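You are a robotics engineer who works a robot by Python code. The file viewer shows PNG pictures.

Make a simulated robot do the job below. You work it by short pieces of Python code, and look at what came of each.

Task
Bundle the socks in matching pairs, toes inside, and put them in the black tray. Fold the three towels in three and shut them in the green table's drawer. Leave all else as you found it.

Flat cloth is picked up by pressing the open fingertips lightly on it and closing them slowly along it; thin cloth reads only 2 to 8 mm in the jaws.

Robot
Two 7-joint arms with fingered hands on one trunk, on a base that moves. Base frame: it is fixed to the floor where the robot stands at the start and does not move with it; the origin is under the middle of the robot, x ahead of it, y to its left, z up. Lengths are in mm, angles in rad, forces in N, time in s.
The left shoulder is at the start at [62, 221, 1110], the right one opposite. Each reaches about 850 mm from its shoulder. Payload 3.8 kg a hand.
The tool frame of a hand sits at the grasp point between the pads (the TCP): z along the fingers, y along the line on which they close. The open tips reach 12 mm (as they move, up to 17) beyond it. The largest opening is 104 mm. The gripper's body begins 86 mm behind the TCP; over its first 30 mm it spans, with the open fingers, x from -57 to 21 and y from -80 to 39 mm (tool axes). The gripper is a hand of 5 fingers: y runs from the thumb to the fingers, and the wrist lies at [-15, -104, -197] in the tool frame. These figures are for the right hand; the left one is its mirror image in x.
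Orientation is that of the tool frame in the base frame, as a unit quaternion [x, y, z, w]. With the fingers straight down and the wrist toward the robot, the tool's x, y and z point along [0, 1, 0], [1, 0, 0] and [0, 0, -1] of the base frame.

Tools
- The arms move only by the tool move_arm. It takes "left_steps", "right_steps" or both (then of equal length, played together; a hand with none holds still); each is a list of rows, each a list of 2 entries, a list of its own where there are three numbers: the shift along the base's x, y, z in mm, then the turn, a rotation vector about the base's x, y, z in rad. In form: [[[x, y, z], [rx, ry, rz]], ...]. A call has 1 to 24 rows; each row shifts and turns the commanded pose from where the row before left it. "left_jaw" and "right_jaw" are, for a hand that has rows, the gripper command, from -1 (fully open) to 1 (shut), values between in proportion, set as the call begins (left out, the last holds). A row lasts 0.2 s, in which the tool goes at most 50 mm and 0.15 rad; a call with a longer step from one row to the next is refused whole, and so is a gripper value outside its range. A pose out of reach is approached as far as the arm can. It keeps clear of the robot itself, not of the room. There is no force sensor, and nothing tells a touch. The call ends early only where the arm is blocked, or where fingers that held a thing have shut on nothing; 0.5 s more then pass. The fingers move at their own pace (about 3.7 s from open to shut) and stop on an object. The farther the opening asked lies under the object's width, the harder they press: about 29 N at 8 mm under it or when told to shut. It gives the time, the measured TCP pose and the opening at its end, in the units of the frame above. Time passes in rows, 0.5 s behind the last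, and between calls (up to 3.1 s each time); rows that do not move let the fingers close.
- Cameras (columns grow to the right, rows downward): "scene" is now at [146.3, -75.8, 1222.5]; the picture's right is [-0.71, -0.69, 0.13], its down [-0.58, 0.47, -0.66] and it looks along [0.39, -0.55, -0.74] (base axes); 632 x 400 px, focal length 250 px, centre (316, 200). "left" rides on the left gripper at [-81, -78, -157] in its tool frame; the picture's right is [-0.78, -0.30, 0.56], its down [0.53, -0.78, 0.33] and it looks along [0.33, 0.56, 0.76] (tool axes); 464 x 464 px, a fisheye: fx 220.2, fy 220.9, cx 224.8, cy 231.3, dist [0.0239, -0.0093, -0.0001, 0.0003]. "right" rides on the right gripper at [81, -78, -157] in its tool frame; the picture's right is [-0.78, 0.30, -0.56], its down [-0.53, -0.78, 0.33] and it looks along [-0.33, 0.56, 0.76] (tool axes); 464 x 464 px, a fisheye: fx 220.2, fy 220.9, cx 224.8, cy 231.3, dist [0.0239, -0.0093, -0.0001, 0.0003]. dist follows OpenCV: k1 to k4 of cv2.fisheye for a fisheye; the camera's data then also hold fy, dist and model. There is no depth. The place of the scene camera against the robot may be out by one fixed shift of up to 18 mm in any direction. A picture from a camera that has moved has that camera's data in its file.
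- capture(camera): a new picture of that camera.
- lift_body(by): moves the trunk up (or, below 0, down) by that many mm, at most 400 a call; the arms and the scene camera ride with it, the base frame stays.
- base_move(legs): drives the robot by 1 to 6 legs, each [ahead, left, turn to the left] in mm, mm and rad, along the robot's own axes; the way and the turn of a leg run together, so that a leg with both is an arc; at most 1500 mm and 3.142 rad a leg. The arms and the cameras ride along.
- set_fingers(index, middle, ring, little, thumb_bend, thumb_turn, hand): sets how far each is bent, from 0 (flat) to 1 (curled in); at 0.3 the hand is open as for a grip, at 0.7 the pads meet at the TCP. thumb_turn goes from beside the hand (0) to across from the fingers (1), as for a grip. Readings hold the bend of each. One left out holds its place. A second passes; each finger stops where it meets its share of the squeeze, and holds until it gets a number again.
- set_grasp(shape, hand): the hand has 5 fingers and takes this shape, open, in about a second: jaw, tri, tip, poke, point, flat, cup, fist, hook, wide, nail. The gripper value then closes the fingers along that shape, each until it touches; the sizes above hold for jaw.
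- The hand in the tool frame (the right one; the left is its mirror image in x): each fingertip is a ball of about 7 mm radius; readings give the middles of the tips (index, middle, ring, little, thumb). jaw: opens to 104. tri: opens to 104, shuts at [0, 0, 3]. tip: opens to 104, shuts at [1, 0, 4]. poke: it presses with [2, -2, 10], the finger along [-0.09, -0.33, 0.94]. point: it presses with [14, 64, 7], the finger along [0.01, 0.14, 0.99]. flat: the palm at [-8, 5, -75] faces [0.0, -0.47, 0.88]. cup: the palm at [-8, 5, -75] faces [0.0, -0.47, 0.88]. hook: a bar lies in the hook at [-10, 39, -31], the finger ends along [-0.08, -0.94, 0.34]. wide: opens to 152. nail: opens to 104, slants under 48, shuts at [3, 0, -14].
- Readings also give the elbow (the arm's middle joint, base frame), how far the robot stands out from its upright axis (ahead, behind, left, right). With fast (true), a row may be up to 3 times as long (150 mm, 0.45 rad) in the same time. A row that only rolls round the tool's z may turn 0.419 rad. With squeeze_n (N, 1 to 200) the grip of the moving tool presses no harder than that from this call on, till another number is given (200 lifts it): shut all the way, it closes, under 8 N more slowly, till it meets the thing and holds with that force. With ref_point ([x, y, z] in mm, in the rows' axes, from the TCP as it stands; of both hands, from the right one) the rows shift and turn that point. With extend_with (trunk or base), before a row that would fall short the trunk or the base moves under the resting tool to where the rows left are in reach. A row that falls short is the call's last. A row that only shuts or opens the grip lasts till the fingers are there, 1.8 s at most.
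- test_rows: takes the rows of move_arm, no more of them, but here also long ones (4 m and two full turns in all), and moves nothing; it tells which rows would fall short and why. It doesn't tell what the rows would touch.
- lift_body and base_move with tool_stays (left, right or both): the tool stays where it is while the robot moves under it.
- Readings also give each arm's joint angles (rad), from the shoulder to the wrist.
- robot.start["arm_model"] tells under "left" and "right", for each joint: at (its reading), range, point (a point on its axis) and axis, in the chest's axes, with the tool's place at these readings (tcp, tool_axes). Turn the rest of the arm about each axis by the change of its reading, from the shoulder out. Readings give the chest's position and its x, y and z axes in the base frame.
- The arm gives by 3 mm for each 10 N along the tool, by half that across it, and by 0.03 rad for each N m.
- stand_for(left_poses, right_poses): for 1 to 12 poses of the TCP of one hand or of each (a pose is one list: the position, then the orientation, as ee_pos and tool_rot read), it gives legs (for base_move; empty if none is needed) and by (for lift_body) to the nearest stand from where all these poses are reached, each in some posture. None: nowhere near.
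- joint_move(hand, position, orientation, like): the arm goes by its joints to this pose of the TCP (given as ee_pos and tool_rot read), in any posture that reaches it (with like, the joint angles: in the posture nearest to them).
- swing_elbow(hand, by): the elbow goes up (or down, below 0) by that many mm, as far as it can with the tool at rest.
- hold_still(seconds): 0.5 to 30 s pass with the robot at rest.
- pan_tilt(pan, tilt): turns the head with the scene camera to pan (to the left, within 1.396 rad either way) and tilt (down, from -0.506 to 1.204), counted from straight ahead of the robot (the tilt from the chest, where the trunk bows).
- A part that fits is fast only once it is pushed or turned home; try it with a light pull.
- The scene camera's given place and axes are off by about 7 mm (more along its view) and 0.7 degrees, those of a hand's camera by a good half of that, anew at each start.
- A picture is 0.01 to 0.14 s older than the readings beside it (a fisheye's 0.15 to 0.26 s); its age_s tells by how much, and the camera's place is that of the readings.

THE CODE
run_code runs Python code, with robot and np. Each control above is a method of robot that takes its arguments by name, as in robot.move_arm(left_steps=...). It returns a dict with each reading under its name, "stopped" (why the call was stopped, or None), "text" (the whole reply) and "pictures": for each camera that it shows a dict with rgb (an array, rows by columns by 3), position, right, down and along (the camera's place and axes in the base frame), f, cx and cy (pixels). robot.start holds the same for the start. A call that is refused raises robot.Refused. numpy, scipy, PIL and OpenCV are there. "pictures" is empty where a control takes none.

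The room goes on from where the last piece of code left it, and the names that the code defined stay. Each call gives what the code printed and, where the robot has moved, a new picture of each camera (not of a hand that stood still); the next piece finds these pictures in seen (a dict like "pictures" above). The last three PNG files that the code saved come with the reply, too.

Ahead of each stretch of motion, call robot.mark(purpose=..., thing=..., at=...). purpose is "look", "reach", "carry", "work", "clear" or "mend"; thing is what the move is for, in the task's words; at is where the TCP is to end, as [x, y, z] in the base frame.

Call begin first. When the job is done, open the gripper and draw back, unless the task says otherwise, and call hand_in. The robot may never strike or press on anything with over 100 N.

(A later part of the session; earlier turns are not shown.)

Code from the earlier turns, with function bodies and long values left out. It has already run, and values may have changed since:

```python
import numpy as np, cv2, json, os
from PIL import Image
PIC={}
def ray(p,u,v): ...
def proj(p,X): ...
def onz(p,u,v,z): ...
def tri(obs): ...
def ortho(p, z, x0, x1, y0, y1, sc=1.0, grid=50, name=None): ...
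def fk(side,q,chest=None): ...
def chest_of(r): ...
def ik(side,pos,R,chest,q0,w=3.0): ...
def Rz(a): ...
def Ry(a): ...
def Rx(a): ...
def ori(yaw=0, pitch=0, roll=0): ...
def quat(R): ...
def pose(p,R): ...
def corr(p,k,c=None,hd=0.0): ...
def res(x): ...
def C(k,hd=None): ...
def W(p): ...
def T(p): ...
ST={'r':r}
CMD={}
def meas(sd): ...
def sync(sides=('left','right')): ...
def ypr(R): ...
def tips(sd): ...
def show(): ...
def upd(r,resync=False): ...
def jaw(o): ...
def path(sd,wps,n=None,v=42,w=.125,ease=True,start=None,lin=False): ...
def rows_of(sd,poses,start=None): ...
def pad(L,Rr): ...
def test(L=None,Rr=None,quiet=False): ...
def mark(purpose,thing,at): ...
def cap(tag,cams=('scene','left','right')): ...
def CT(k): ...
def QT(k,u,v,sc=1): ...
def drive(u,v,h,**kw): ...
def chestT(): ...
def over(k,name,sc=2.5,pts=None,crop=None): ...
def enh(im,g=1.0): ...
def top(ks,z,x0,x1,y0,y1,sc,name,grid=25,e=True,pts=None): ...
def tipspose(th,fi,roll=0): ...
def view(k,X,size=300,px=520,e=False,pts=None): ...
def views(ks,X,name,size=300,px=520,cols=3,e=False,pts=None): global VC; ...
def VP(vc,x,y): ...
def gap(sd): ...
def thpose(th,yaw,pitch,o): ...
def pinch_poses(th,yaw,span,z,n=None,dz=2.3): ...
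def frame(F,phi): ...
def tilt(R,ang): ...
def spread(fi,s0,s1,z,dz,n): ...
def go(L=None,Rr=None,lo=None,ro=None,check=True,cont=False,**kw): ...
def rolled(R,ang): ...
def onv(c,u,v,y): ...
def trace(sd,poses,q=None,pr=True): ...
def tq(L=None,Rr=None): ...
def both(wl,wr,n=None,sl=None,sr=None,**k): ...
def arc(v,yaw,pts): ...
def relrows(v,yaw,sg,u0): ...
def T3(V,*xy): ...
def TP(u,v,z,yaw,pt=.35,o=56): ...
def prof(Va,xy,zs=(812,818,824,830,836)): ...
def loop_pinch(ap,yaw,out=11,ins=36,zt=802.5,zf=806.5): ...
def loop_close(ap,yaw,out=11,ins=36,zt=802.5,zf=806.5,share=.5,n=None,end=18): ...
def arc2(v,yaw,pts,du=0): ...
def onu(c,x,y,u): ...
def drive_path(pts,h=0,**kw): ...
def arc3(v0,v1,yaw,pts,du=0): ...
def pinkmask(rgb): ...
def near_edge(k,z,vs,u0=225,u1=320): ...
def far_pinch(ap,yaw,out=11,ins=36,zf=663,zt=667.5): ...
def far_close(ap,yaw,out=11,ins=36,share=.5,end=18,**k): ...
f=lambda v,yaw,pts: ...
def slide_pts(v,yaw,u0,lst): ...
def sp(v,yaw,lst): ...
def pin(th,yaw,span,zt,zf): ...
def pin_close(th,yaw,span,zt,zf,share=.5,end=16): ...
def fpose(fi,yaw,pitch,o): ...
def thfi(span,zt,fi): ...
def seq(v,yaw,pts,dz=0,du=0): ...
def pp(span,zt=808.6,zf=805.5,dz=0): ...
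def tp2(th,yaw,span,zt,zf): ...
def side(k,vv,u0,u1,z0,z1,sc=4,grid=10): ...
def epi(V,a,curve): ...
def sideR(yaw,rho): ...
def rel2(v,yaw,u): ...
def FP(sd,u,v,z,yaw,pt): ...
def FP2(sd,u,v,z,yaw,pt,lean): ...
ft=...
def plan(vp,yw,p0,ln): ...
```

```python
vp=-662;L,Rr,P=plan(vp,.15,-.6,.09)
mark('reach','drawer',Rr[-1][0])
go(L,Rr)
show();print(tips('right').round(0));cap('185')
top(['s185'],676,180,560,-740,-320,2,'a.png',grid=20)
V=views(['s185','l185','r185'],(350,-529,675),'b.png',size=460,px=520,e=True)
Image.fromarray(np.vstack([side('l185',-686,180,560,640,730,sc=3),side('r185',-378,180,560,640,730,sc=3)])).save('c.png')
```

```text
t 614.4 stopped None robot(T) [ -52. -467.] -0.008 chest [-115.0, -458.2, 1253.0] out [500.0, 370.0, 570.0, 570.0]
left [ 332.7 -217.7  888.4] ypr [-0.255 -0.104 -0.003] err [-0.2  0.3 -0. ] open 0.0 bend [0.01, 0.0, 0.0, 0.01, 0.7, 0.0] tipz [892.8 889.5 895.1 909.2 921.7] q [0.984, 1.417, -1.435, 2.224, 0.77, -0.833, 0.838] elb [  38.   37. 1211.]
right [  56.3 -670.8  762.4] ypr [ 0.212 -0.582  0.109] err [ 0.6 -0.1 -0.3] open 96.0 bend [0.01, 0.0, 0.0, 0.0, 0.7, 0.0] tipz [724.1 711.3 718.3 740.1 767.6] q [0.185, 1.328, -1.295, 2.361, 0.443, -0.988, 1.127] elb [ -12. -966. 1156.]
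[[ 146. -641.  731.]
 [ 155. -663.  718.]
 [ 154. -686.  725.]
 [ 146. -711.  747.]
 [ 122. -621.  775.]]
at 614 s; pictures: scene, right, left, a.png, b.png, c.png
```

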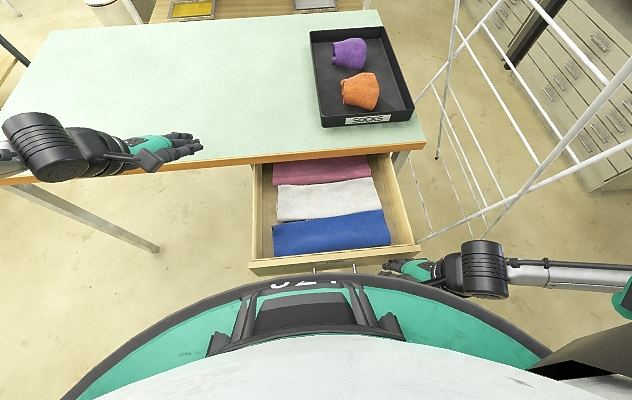

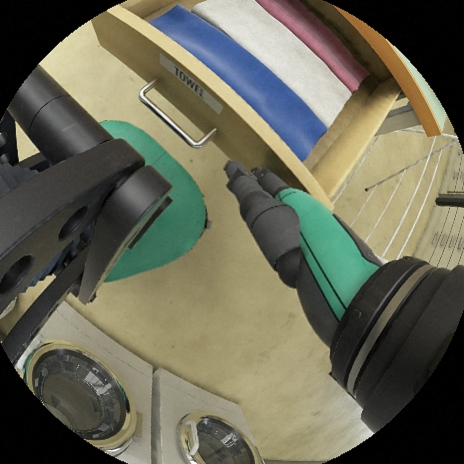

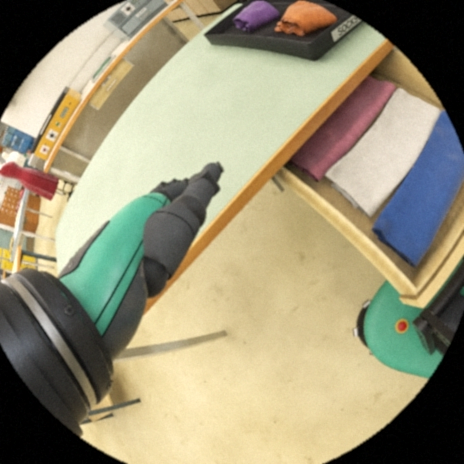

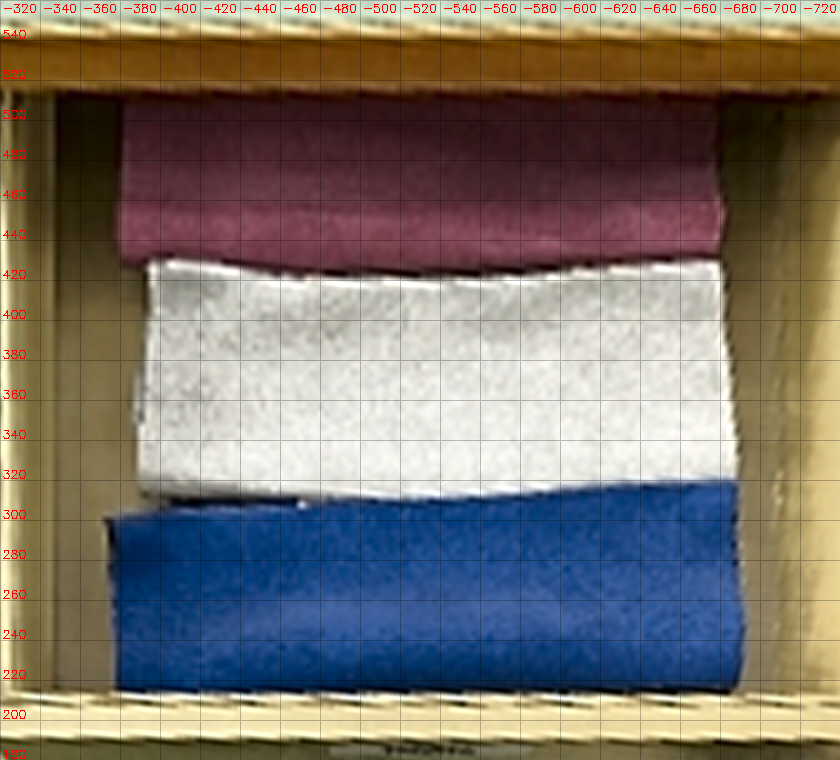

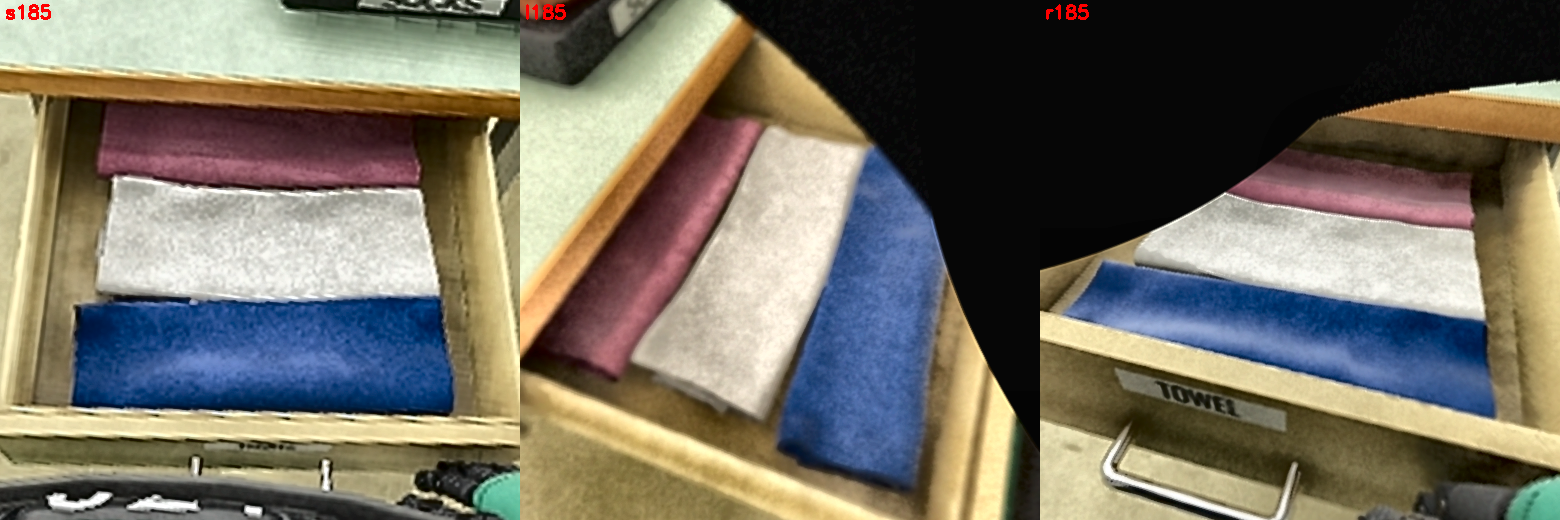

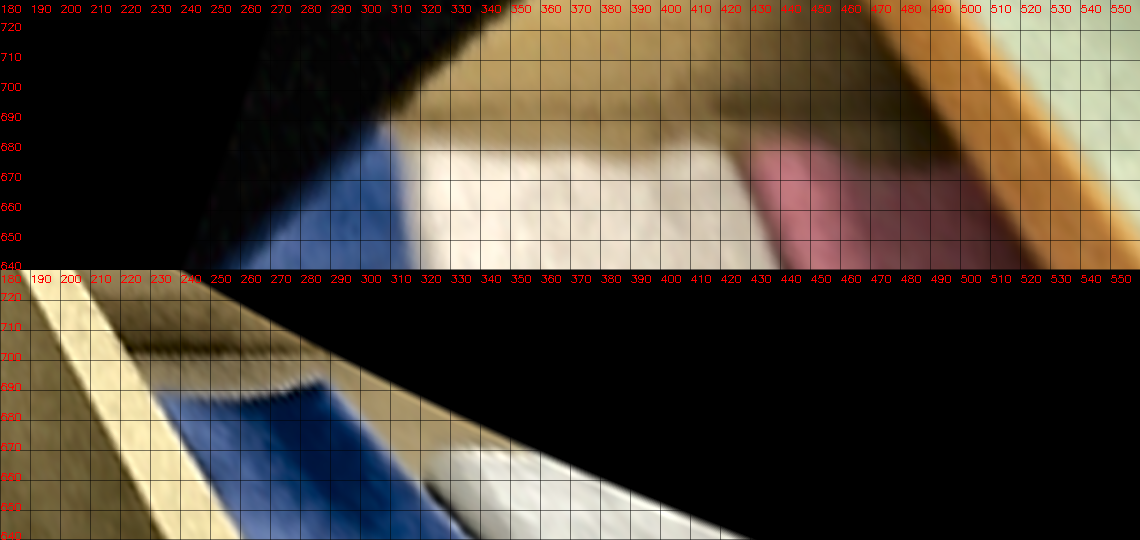

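```python
ims=[view('l185',X,150,520,True)[0] for X in ((255,-376,675),(370,-388,672),(470,-378,675))]
ims=[np.clip(255*(i/255.)**.7,0,255).astype(np.uint8) for i in ims]
Image.fromarray(np.hstack(ims)).save('a.png')
Image.fromarray(np.vstack([side('l185',-376,180,560,640,730,sc=4)])).save('c.png')
```

```text
at 614 s; pictures: a.png, c.png
```

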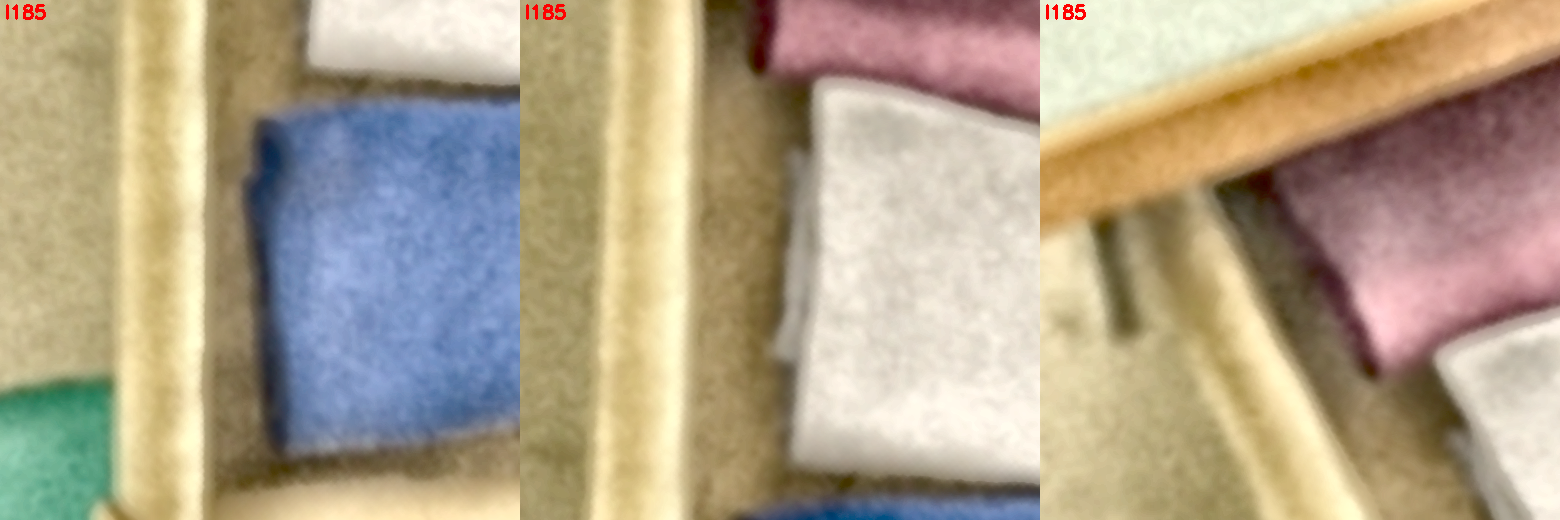

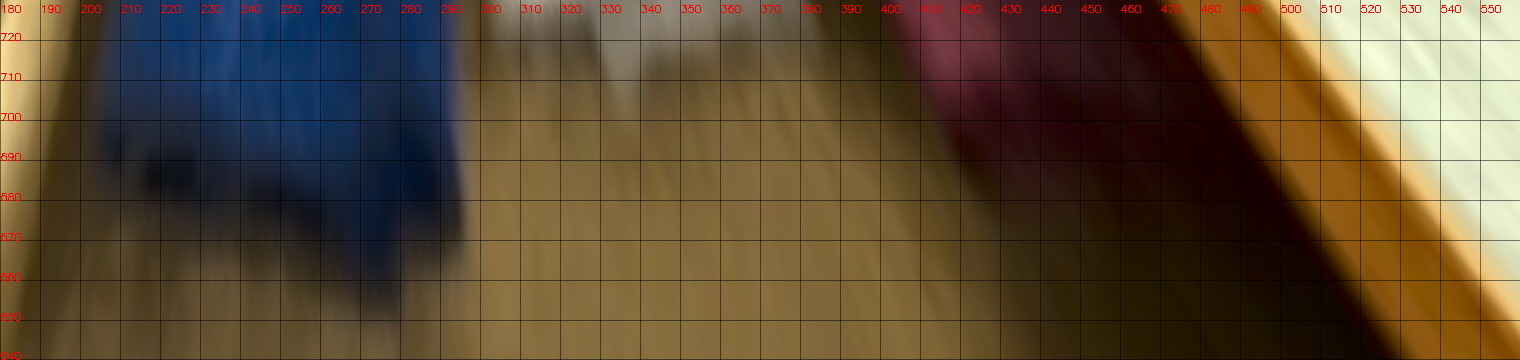

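```python
P0=[FP2('right',u,vp,712,.15,t,l) for u,t,l in ((162,-.58,.088),(171,-.55,.083))]
P=path('right',[FP2('right',230,vp,712,.15,-.35,.055),FP2('right',330,vp,712,.15,-.12,0),FP2('right',458,vp,712,.15,0,0)],start=P0[-1],v=24,w=.09)
print(len(P),tq(None,P0+P)['text'][:60])
mark('work','drawer',P[-1][0])
go(None,P0+P)
show();print(tips('right').round(1));cap('186')
V=views(['s186','l186','r186'],(470,-529,710),'b.png',size=520,px=520,e=True)
```

```text
14 every row is in reach
right fingertips at the last pose, as 
t 618.1 stopped None robot(T) [ -52. -467.] -0.008 chest [-115.3, -458.1, 1252.8] out [520.0, 370.0, 570.0, 510.0]
left [ 332.2 -217.9  888.4] ypr [-0.255 -0.104 -0.003] err [-0.7  0.2 -0. ] open 0.0 bend [0.02, 0.0, 0.0, 0.01, 0.7, 0.0] tipz [892.  889.5 895.1 909.2 921.7] q [0.984, 1.417, -1.435, 2.225, 0.77, -0.834, 0.838] elb [  38.   37. 1211.]
right [ 347.6 -667.8  696.9] ypr [ 0.148 -0.014  0.003] err [-3.5  0.2 -2.8] open 96.0 bend [0.01, 0.0, 0.0, 0.0, 0.7, 0.0] tipz [713.  706.8 712.5 725.6 736.2] q [0.428, 0.895, -1.204, 1.709, 0.101, -0.7, 1.147] elb [  53. -900. 1066.]
[[ 440.9 -641.   720. ]
 [ 454.4 -663.1  713.8]
 [ 448.2 -686.2  719.5]
 [ 429.8 -711.   732.6]
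 [ 397.1 -619.4  743.2]]
at 618 s; pictures: scene, right, b.png
```

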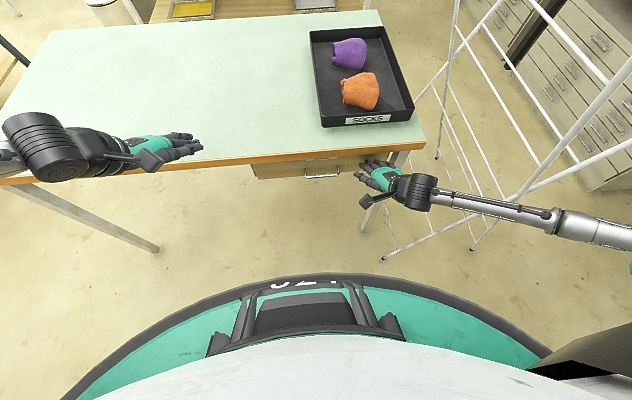

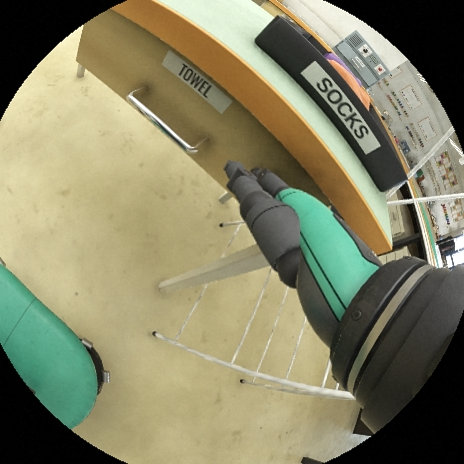

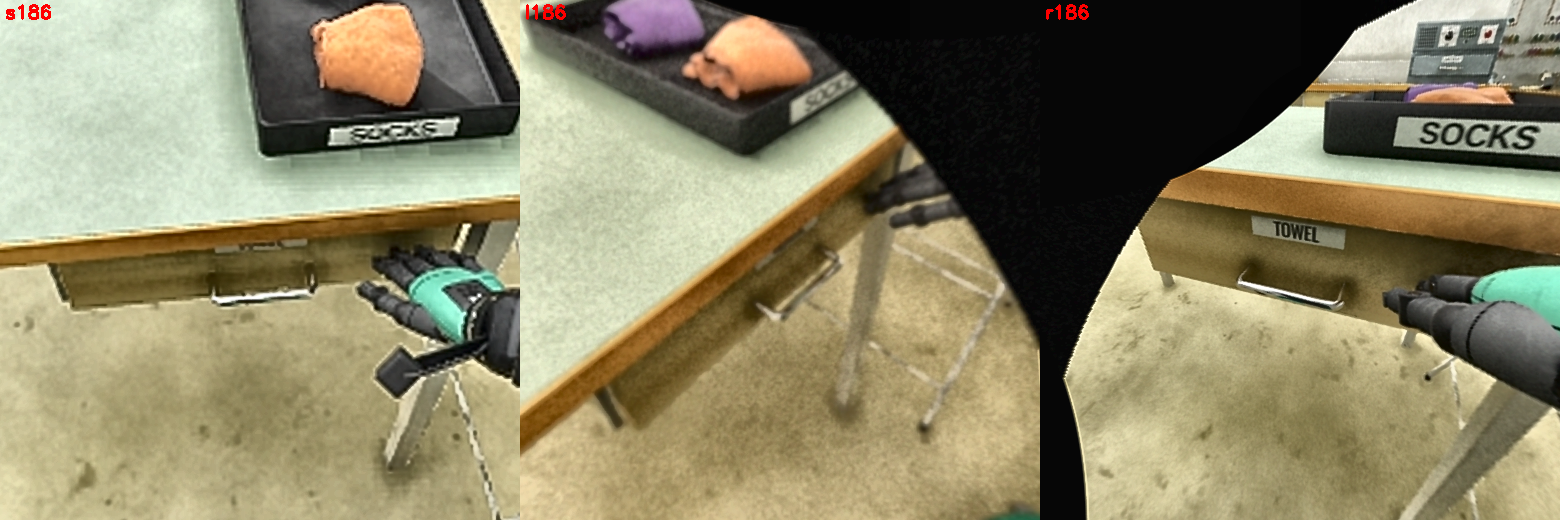

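```python
P=[FP2('right',u,vp,712,.15,0,0) for u in (462,466,469,471)]
mark('work','drawer',P[-1][0])
go(None,P)
p,R=meas('right');print((p-CMD['right'][0]).round(1),ypr(R).round(3),tips('right').round(1)[1],ST['r']['right_bend'],ST['r']['chest position'])
```

```text
[-7.8  0.4 -0.4] [ 0.148  0.011 -0.   ] [ 458.5 -662.7  718.5] [0.01, 0.04, 0.0, 0.0, 0.7, 0.0] [-118.1, -457.8, 1252.8]
at 619 s; pictures: scene, right
```

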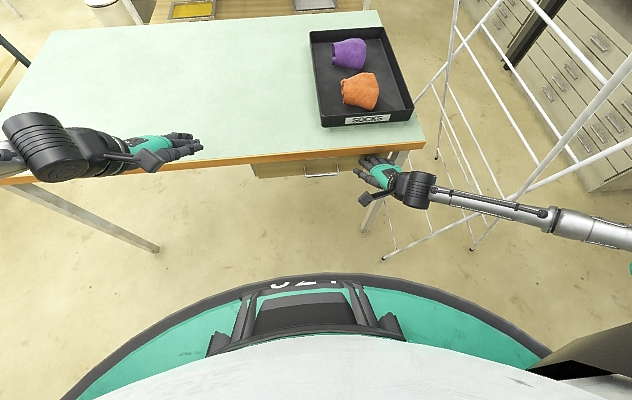

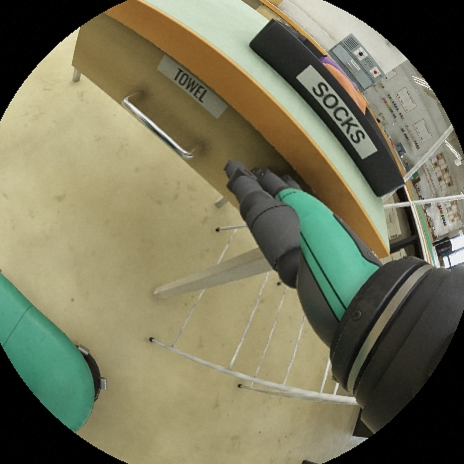

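```python
Rr=path('right',[FP2('right',430,vp,714,.15,0,0),FP2('right',375,vp-4,745,.17,-.03,0),FP2('right',375,-675,830,.2,-.08,0)],v=36)
print(len(Rr),tq(None,Rr)['text'][:200])
mark('clear','drawer',Rr[-1][0])
go(None,Rr)
show();cap('187')
V=views(['s187','l187','r187'],(450,-532,690),'b.png',size=220,px=520,e=True)
```

```text
7 every row is in reach
right fingertips at the last pose, as now bent (base frame): [[294.0, -688.0, 842.0], [302.0, -709.0, 836.0], [299.0, -733.0, 842.0], [281.0, -757.0, 857.0], [253.0, -663.0, 868.
t 621.3 stopped None robot(T) [ -52. -467.] -0.008 chest [-114.9, -458.2, 1252.8] out [500.0, 370.0, 570.0, 570.0]
left [ 332.5 -217.8  888.1] ypr [-0.255 -0.104 -0.003] err [-0.4  0.2 -0.3] open 0.0 bend [0.01, 0.0, 0.0, 0.01, 0.7, 0.0] tipz [892.9 889.2 894.8 908.9 921.4] q [0.984, 1.415, -1.435, 2.225, 0.77, -0.834, 0.838] elb [  38.   37. 1211.]
right [ 267.6 -686.3  825.6] ypr [ 0.2   -0.079 -0.002] err [ 0.3  0.2 -0.7] open 96.0 bend [0.01, 0.0, 0.0, 0.0, 0.7, 0.0] tipz [835.3 829.1 835.  849.6 861. ] q [0.401, 1.321, -1.129, 2.299, 0.305, -0.888, 1.112] elb [  12. -965. 1164.]
at 621 s; pictures: scene, right, b.png
```

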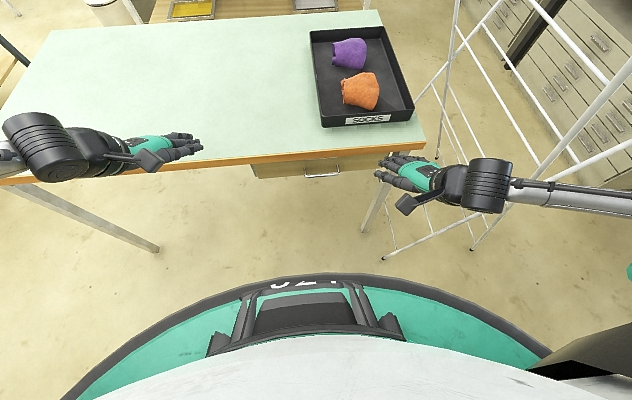

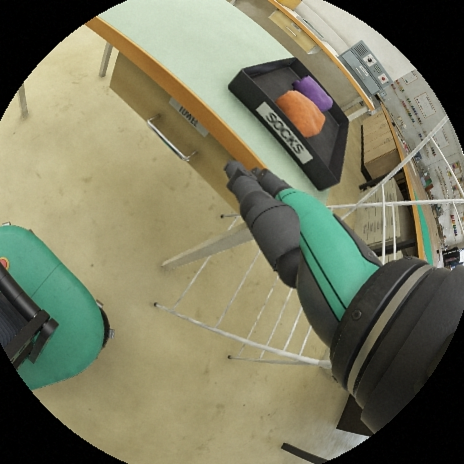

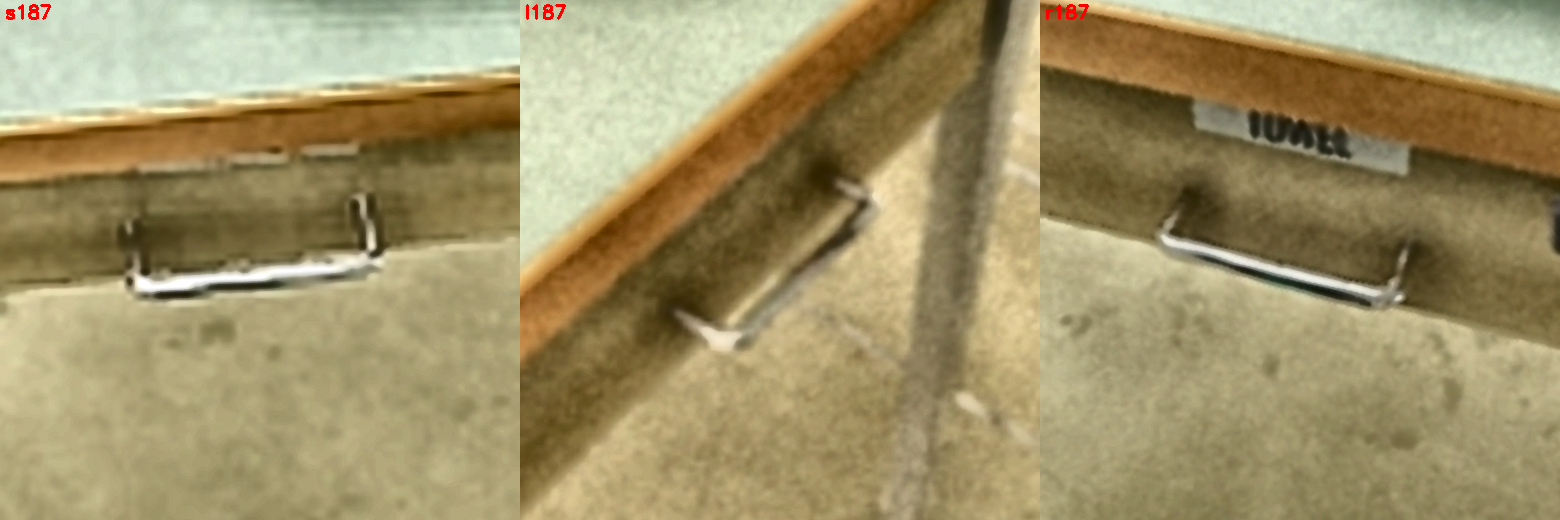

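```python
print('now',T3(V,(138,288),(728,342),(1168,240)),T3(V,(374,262),(868,205),(1388,299)))
print('posts',T3(V,(130,228),(676,313),(1184,203)),T3(V,(362,202),(836,182),(1409,243)))
V4=views(['l177','r177','r185'],(150,-532,690),'c.png',size=220,px=520,e=True)
V5=views(['s187','l187','r187'],(700,-660,830),'a.png',size=360,px=520,e=True)
st=robot.start['pictures']['scene']['rgb'];Image.fromarray(np.hstack([st,PIC['s187']['rgb']])).save('b.png')
```

```text
now (array([ 435.3, -479.4,  699.8]), [1.1, 0.5, 0.6]) (array([ 435.3, -576. ,  697.7]), [2.9, 1.1, 2.0])
posts (array([ 460.8, -477.7,  700.7]), [4.6, 1.0, 3.6]) (array([ 456.8, -575.9,  705.7]), [5.0, 6.7, 1.7])
at 621 s; pictures: c.png, a.png, b.png
```

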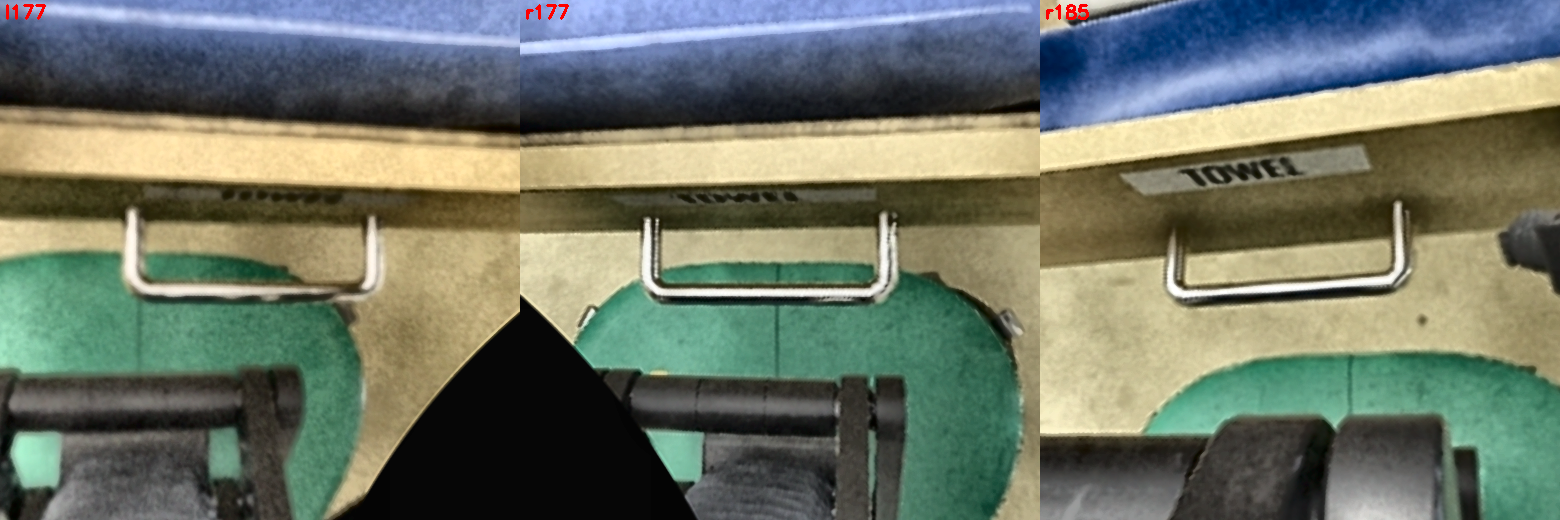

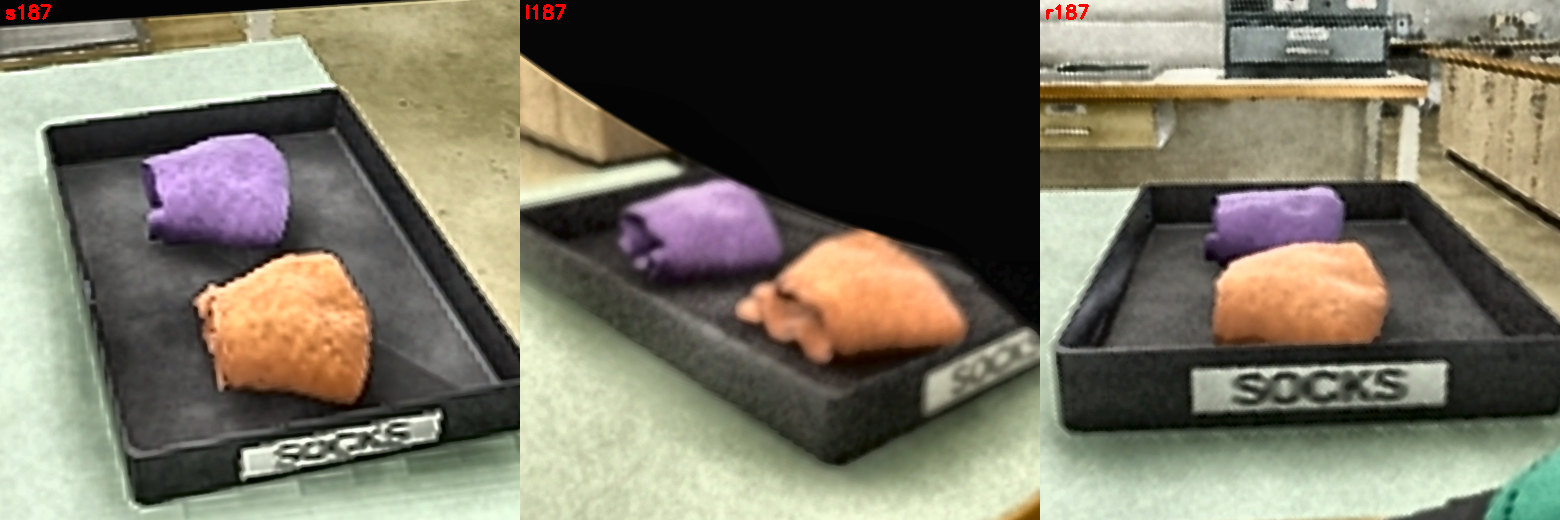

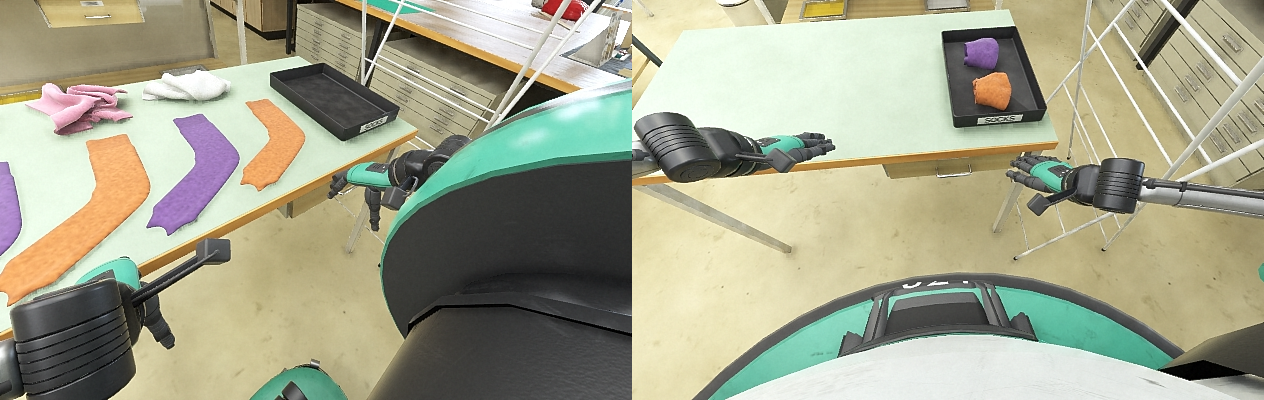

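```python
print('open',T3(V4,(138,287),(655,291),(1178,294)),T3(V4,(370,291),(884,293),(1402,281)))
X=np.array([437,-528,697.]);sc=[]
import re
for k in PIC:
    m=re.match(r'[slr](\d+)',k)
    if not m: continue
    c=CT(k);d=np.linalg.norm(X-c['position']);uv=proj(c,X)[0];h,w=c['rgb'].shape[:2];a=(X-c['position'])/d
    if 15<uv[0]<w-15 and 15<uv[1]<h-15 and a@c['along']>.45 and c['position'][0]<440 and int(m.group(1))<125 and d<800: sc.append((int(m.group(1)),k,round(d),c['position'].round(0).tolist()))
sc.sort();print(sc[:60])
```

```text
open (array([ 137. , -481.4,  699.7]), [1.4, 0.6, 0.9]) (array([ 135.6, -575.9,  701. ]), [1.4, 0.8, 1.1])
[(0, 'r0', 406, [235.0, -306.0, 971.0]), (0, 's0', 745, [149.0, -65.0, 1205.0]), (1, 's1', 791, [183.0, 18.0, 1210.0]), (2, 'r2', 502, [236.0, -307.0, 1100.0]), (8, 'l8', 514, [433.0, -95.0, 974.0]), (9, 'l9', 557, [419.0, -72.0, 1017.0]), (10, 'l10', 527, [426.0, -76.0, 968.0]), (11, 's11', 741, [324.0, -160.0, 1331.0]), (12, 's12', 741, [324.0, -160.0, 1330.0]), (13, 'l13', 506, [435.0, -90.0, 951.0]), (15, 's15', 741, [325.0, -160.0, 1331.0]), (16, 's16', 742, [324.0, -160.0, 1331.0]), (18, 's18', 742, [323.0, -160.0, 1331.0]), (19, 's19', 741, [324.0, -160.0, 1331.0]), (20, 's20', 742, [324.0, -160.0, 1331.0]), (21, 's21', 742, [325.0, -160.0, 1331.0]), (23, 's23', 742, [324.0, -160.0, 1331.0]), (24, 's24', 742, [324.0, -160.0, 1331.0]), (25, 's25', 742, [324.0, -160.0, 1332.0]), (26, 'l26', 388, [422.0, -252.0, 969.0]), (27, 'l27', 500, [433.0, -220.0, 1091.0]), (27, 's27', 741, [324.0, -160.0, 1331.0]), (28, 'l28', 709, [434.0, 125.0, 975.0]), (28, 's28', 742, [324.0, -160.0, 1331.0]), (29, 'l29', 738, [421.0, 148.0, 995.0]), (29, 's29', 742, [324.0, -160.0, 1331.0]), (30, 'l30', 699, [436.0, 117.0, 967.0]), (32, 's32',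 741, [324.0, -160.0, 1330.0]), (35, 's35', 741, [324.0, -160.0, 1331.0]), (37, 's37', 742, [324.0, -160.0, 1331.0]), (38, 's38', 742, [324.0, -160.0, 1332.0]), (40, 's40', 741, [325.0, -160.0, 1330.0]), (41, 's41', 742, [324.0, -160.0, 1331.0]), (42, 's42', 780, [383.0, -78.0, 1331.0]), (43, 's43', 780, [384.0, -76.0, 1331.0]), (46, 's46', 780, [384.0, -76.0, 1331.0]), (47, 's47', 781, [384.0, -76.0, 1331.0]), (48, 's48', 781, [384.0, -77.0, 1332.0]), (51, 's51', 781, [384.0, -77.0, 1332.0]), (53, 's53', 780, [383.0, -77.0, 1331.0]), (54, 's54', 780, [384.0, -77.0, 1331.0]), (58, 's58', 781, [384.0, -76.0, 1332.0]), (59, 's59', 780, [384.0, -77.0, 1331.0]), (60, 's60', 781, [384.0, -77.0, 1332.0]), (61, 's61', 780, [384.0, -77.0, 1331.0]), (63, 's63', 781, [382.0, -77.0, 1332.0]), (64, 's64', 780, [384.0, -77.0, 1331.0]), (65, 's65', 780, [384.0, -77.0, 1331.0]), (67, 's67', 780, [383.0, -76.0, 1331.0]), (68, 's68', 782, [384.0, -76.0, 1333.0]), (69, 's69', 782, [383.0, -77.0, 1333.0]), (70, 's70', 780, [384.0, -77.0, 1331.0]), (71, 's71', 781, [384.0, -77.0, 1332.0]), (72, 's72', 780, [384.0, -77.0, 1331.0]), (73, 's73', 780, [384.0, -77.0, 1331.0]), (74, 's74', 780, [384.0, -76.0, 1331.0]), (75, 's75', 780, [383.0, -77.0, 1331.0]), (76, 's76', 780, [384.0, -77.0, 1331.0]), (77, 's77', 780, [384.0, -77.0, 1331.0]), (78, 's78', 780, [384.0, -76.0, 1331.0])]
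at 621 s; pictures: none, as the robot has not moved
```

```python
V=views(['r0','r2','l26'],(445,-528,697),'a.png',size=180,px=520,e=True,pts=[np.array([435.3,-479.4,699.8]),np.array([435.3,-576,698.])])
```

```text
at 621 s; pictures: a.png
```

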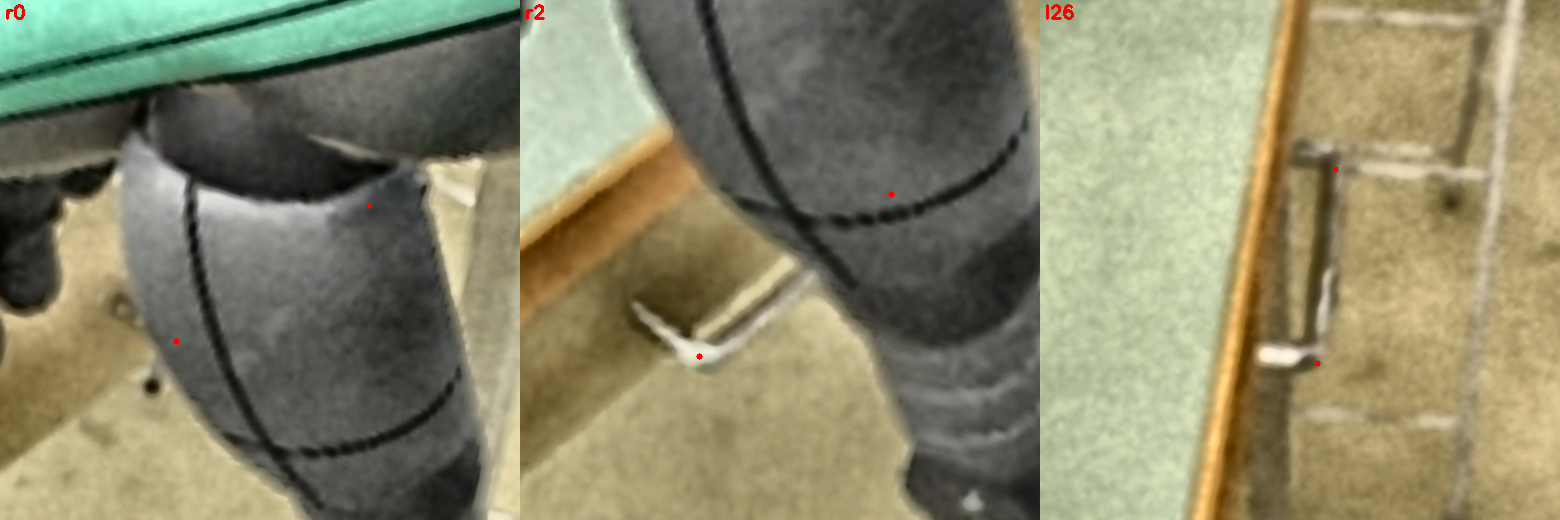

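```python
mark('clear','drawer',CMD['right'][0])
upd(robot.set_grasp(shape='jaw',hand='left'));upd(robot.set_grasp(shape='jaw',hand='right'))
show()
```

```text
t 623.1 stopped None robot(T) [ -52. -467.] -0.008 chest [-114.9, -458.3, 1252.8] out [460.0, 370.0, 570.0, 570.0]
left [ 332.5 -217.8  888.2] ypr [-0.255 -0.104 -0.003] err [-0.4  0.2 -0.2] open 98.9 bend [0.3, 0.3, 0.3, 0.3, 0.33, 0.97] tipz [872.1 870.4 873.4 894.1 884.4] q [0.984, 1.417, -1.435, 2.225, 0.77, -0.834, 0.838] elb [  38.   37. 1211.]
right [ 267.4 -686.5  825.7] ypr [ 0.203 -0.079 -0.002] err [ 0.1 -0.  -0.6] open 97.4 bend [0.28, 0.29, 0.27, 0.24, 0.32, 0.91] tipz [813.  809.9 814.6 834.7 818.1] q [0.401, 1.323, -1.129, 2.299, 0.307, -0.887, 1.112] elb [  12. -965. 1164.]
at 623 s; pictures: scene, left
```

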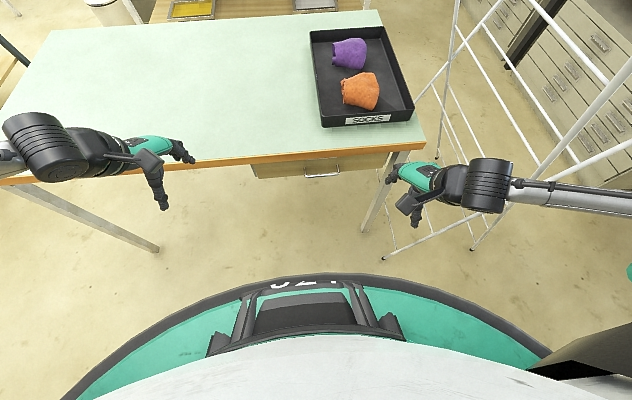

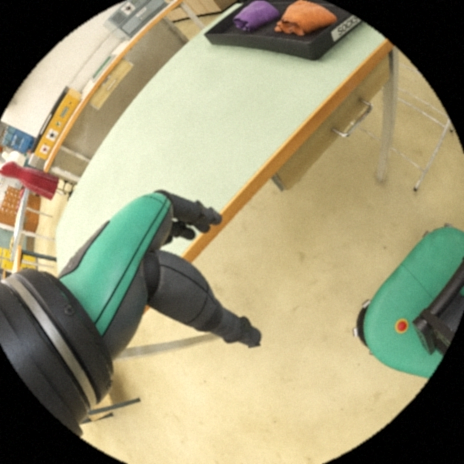

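Request:
hand_in()

```text
Handed in.
```

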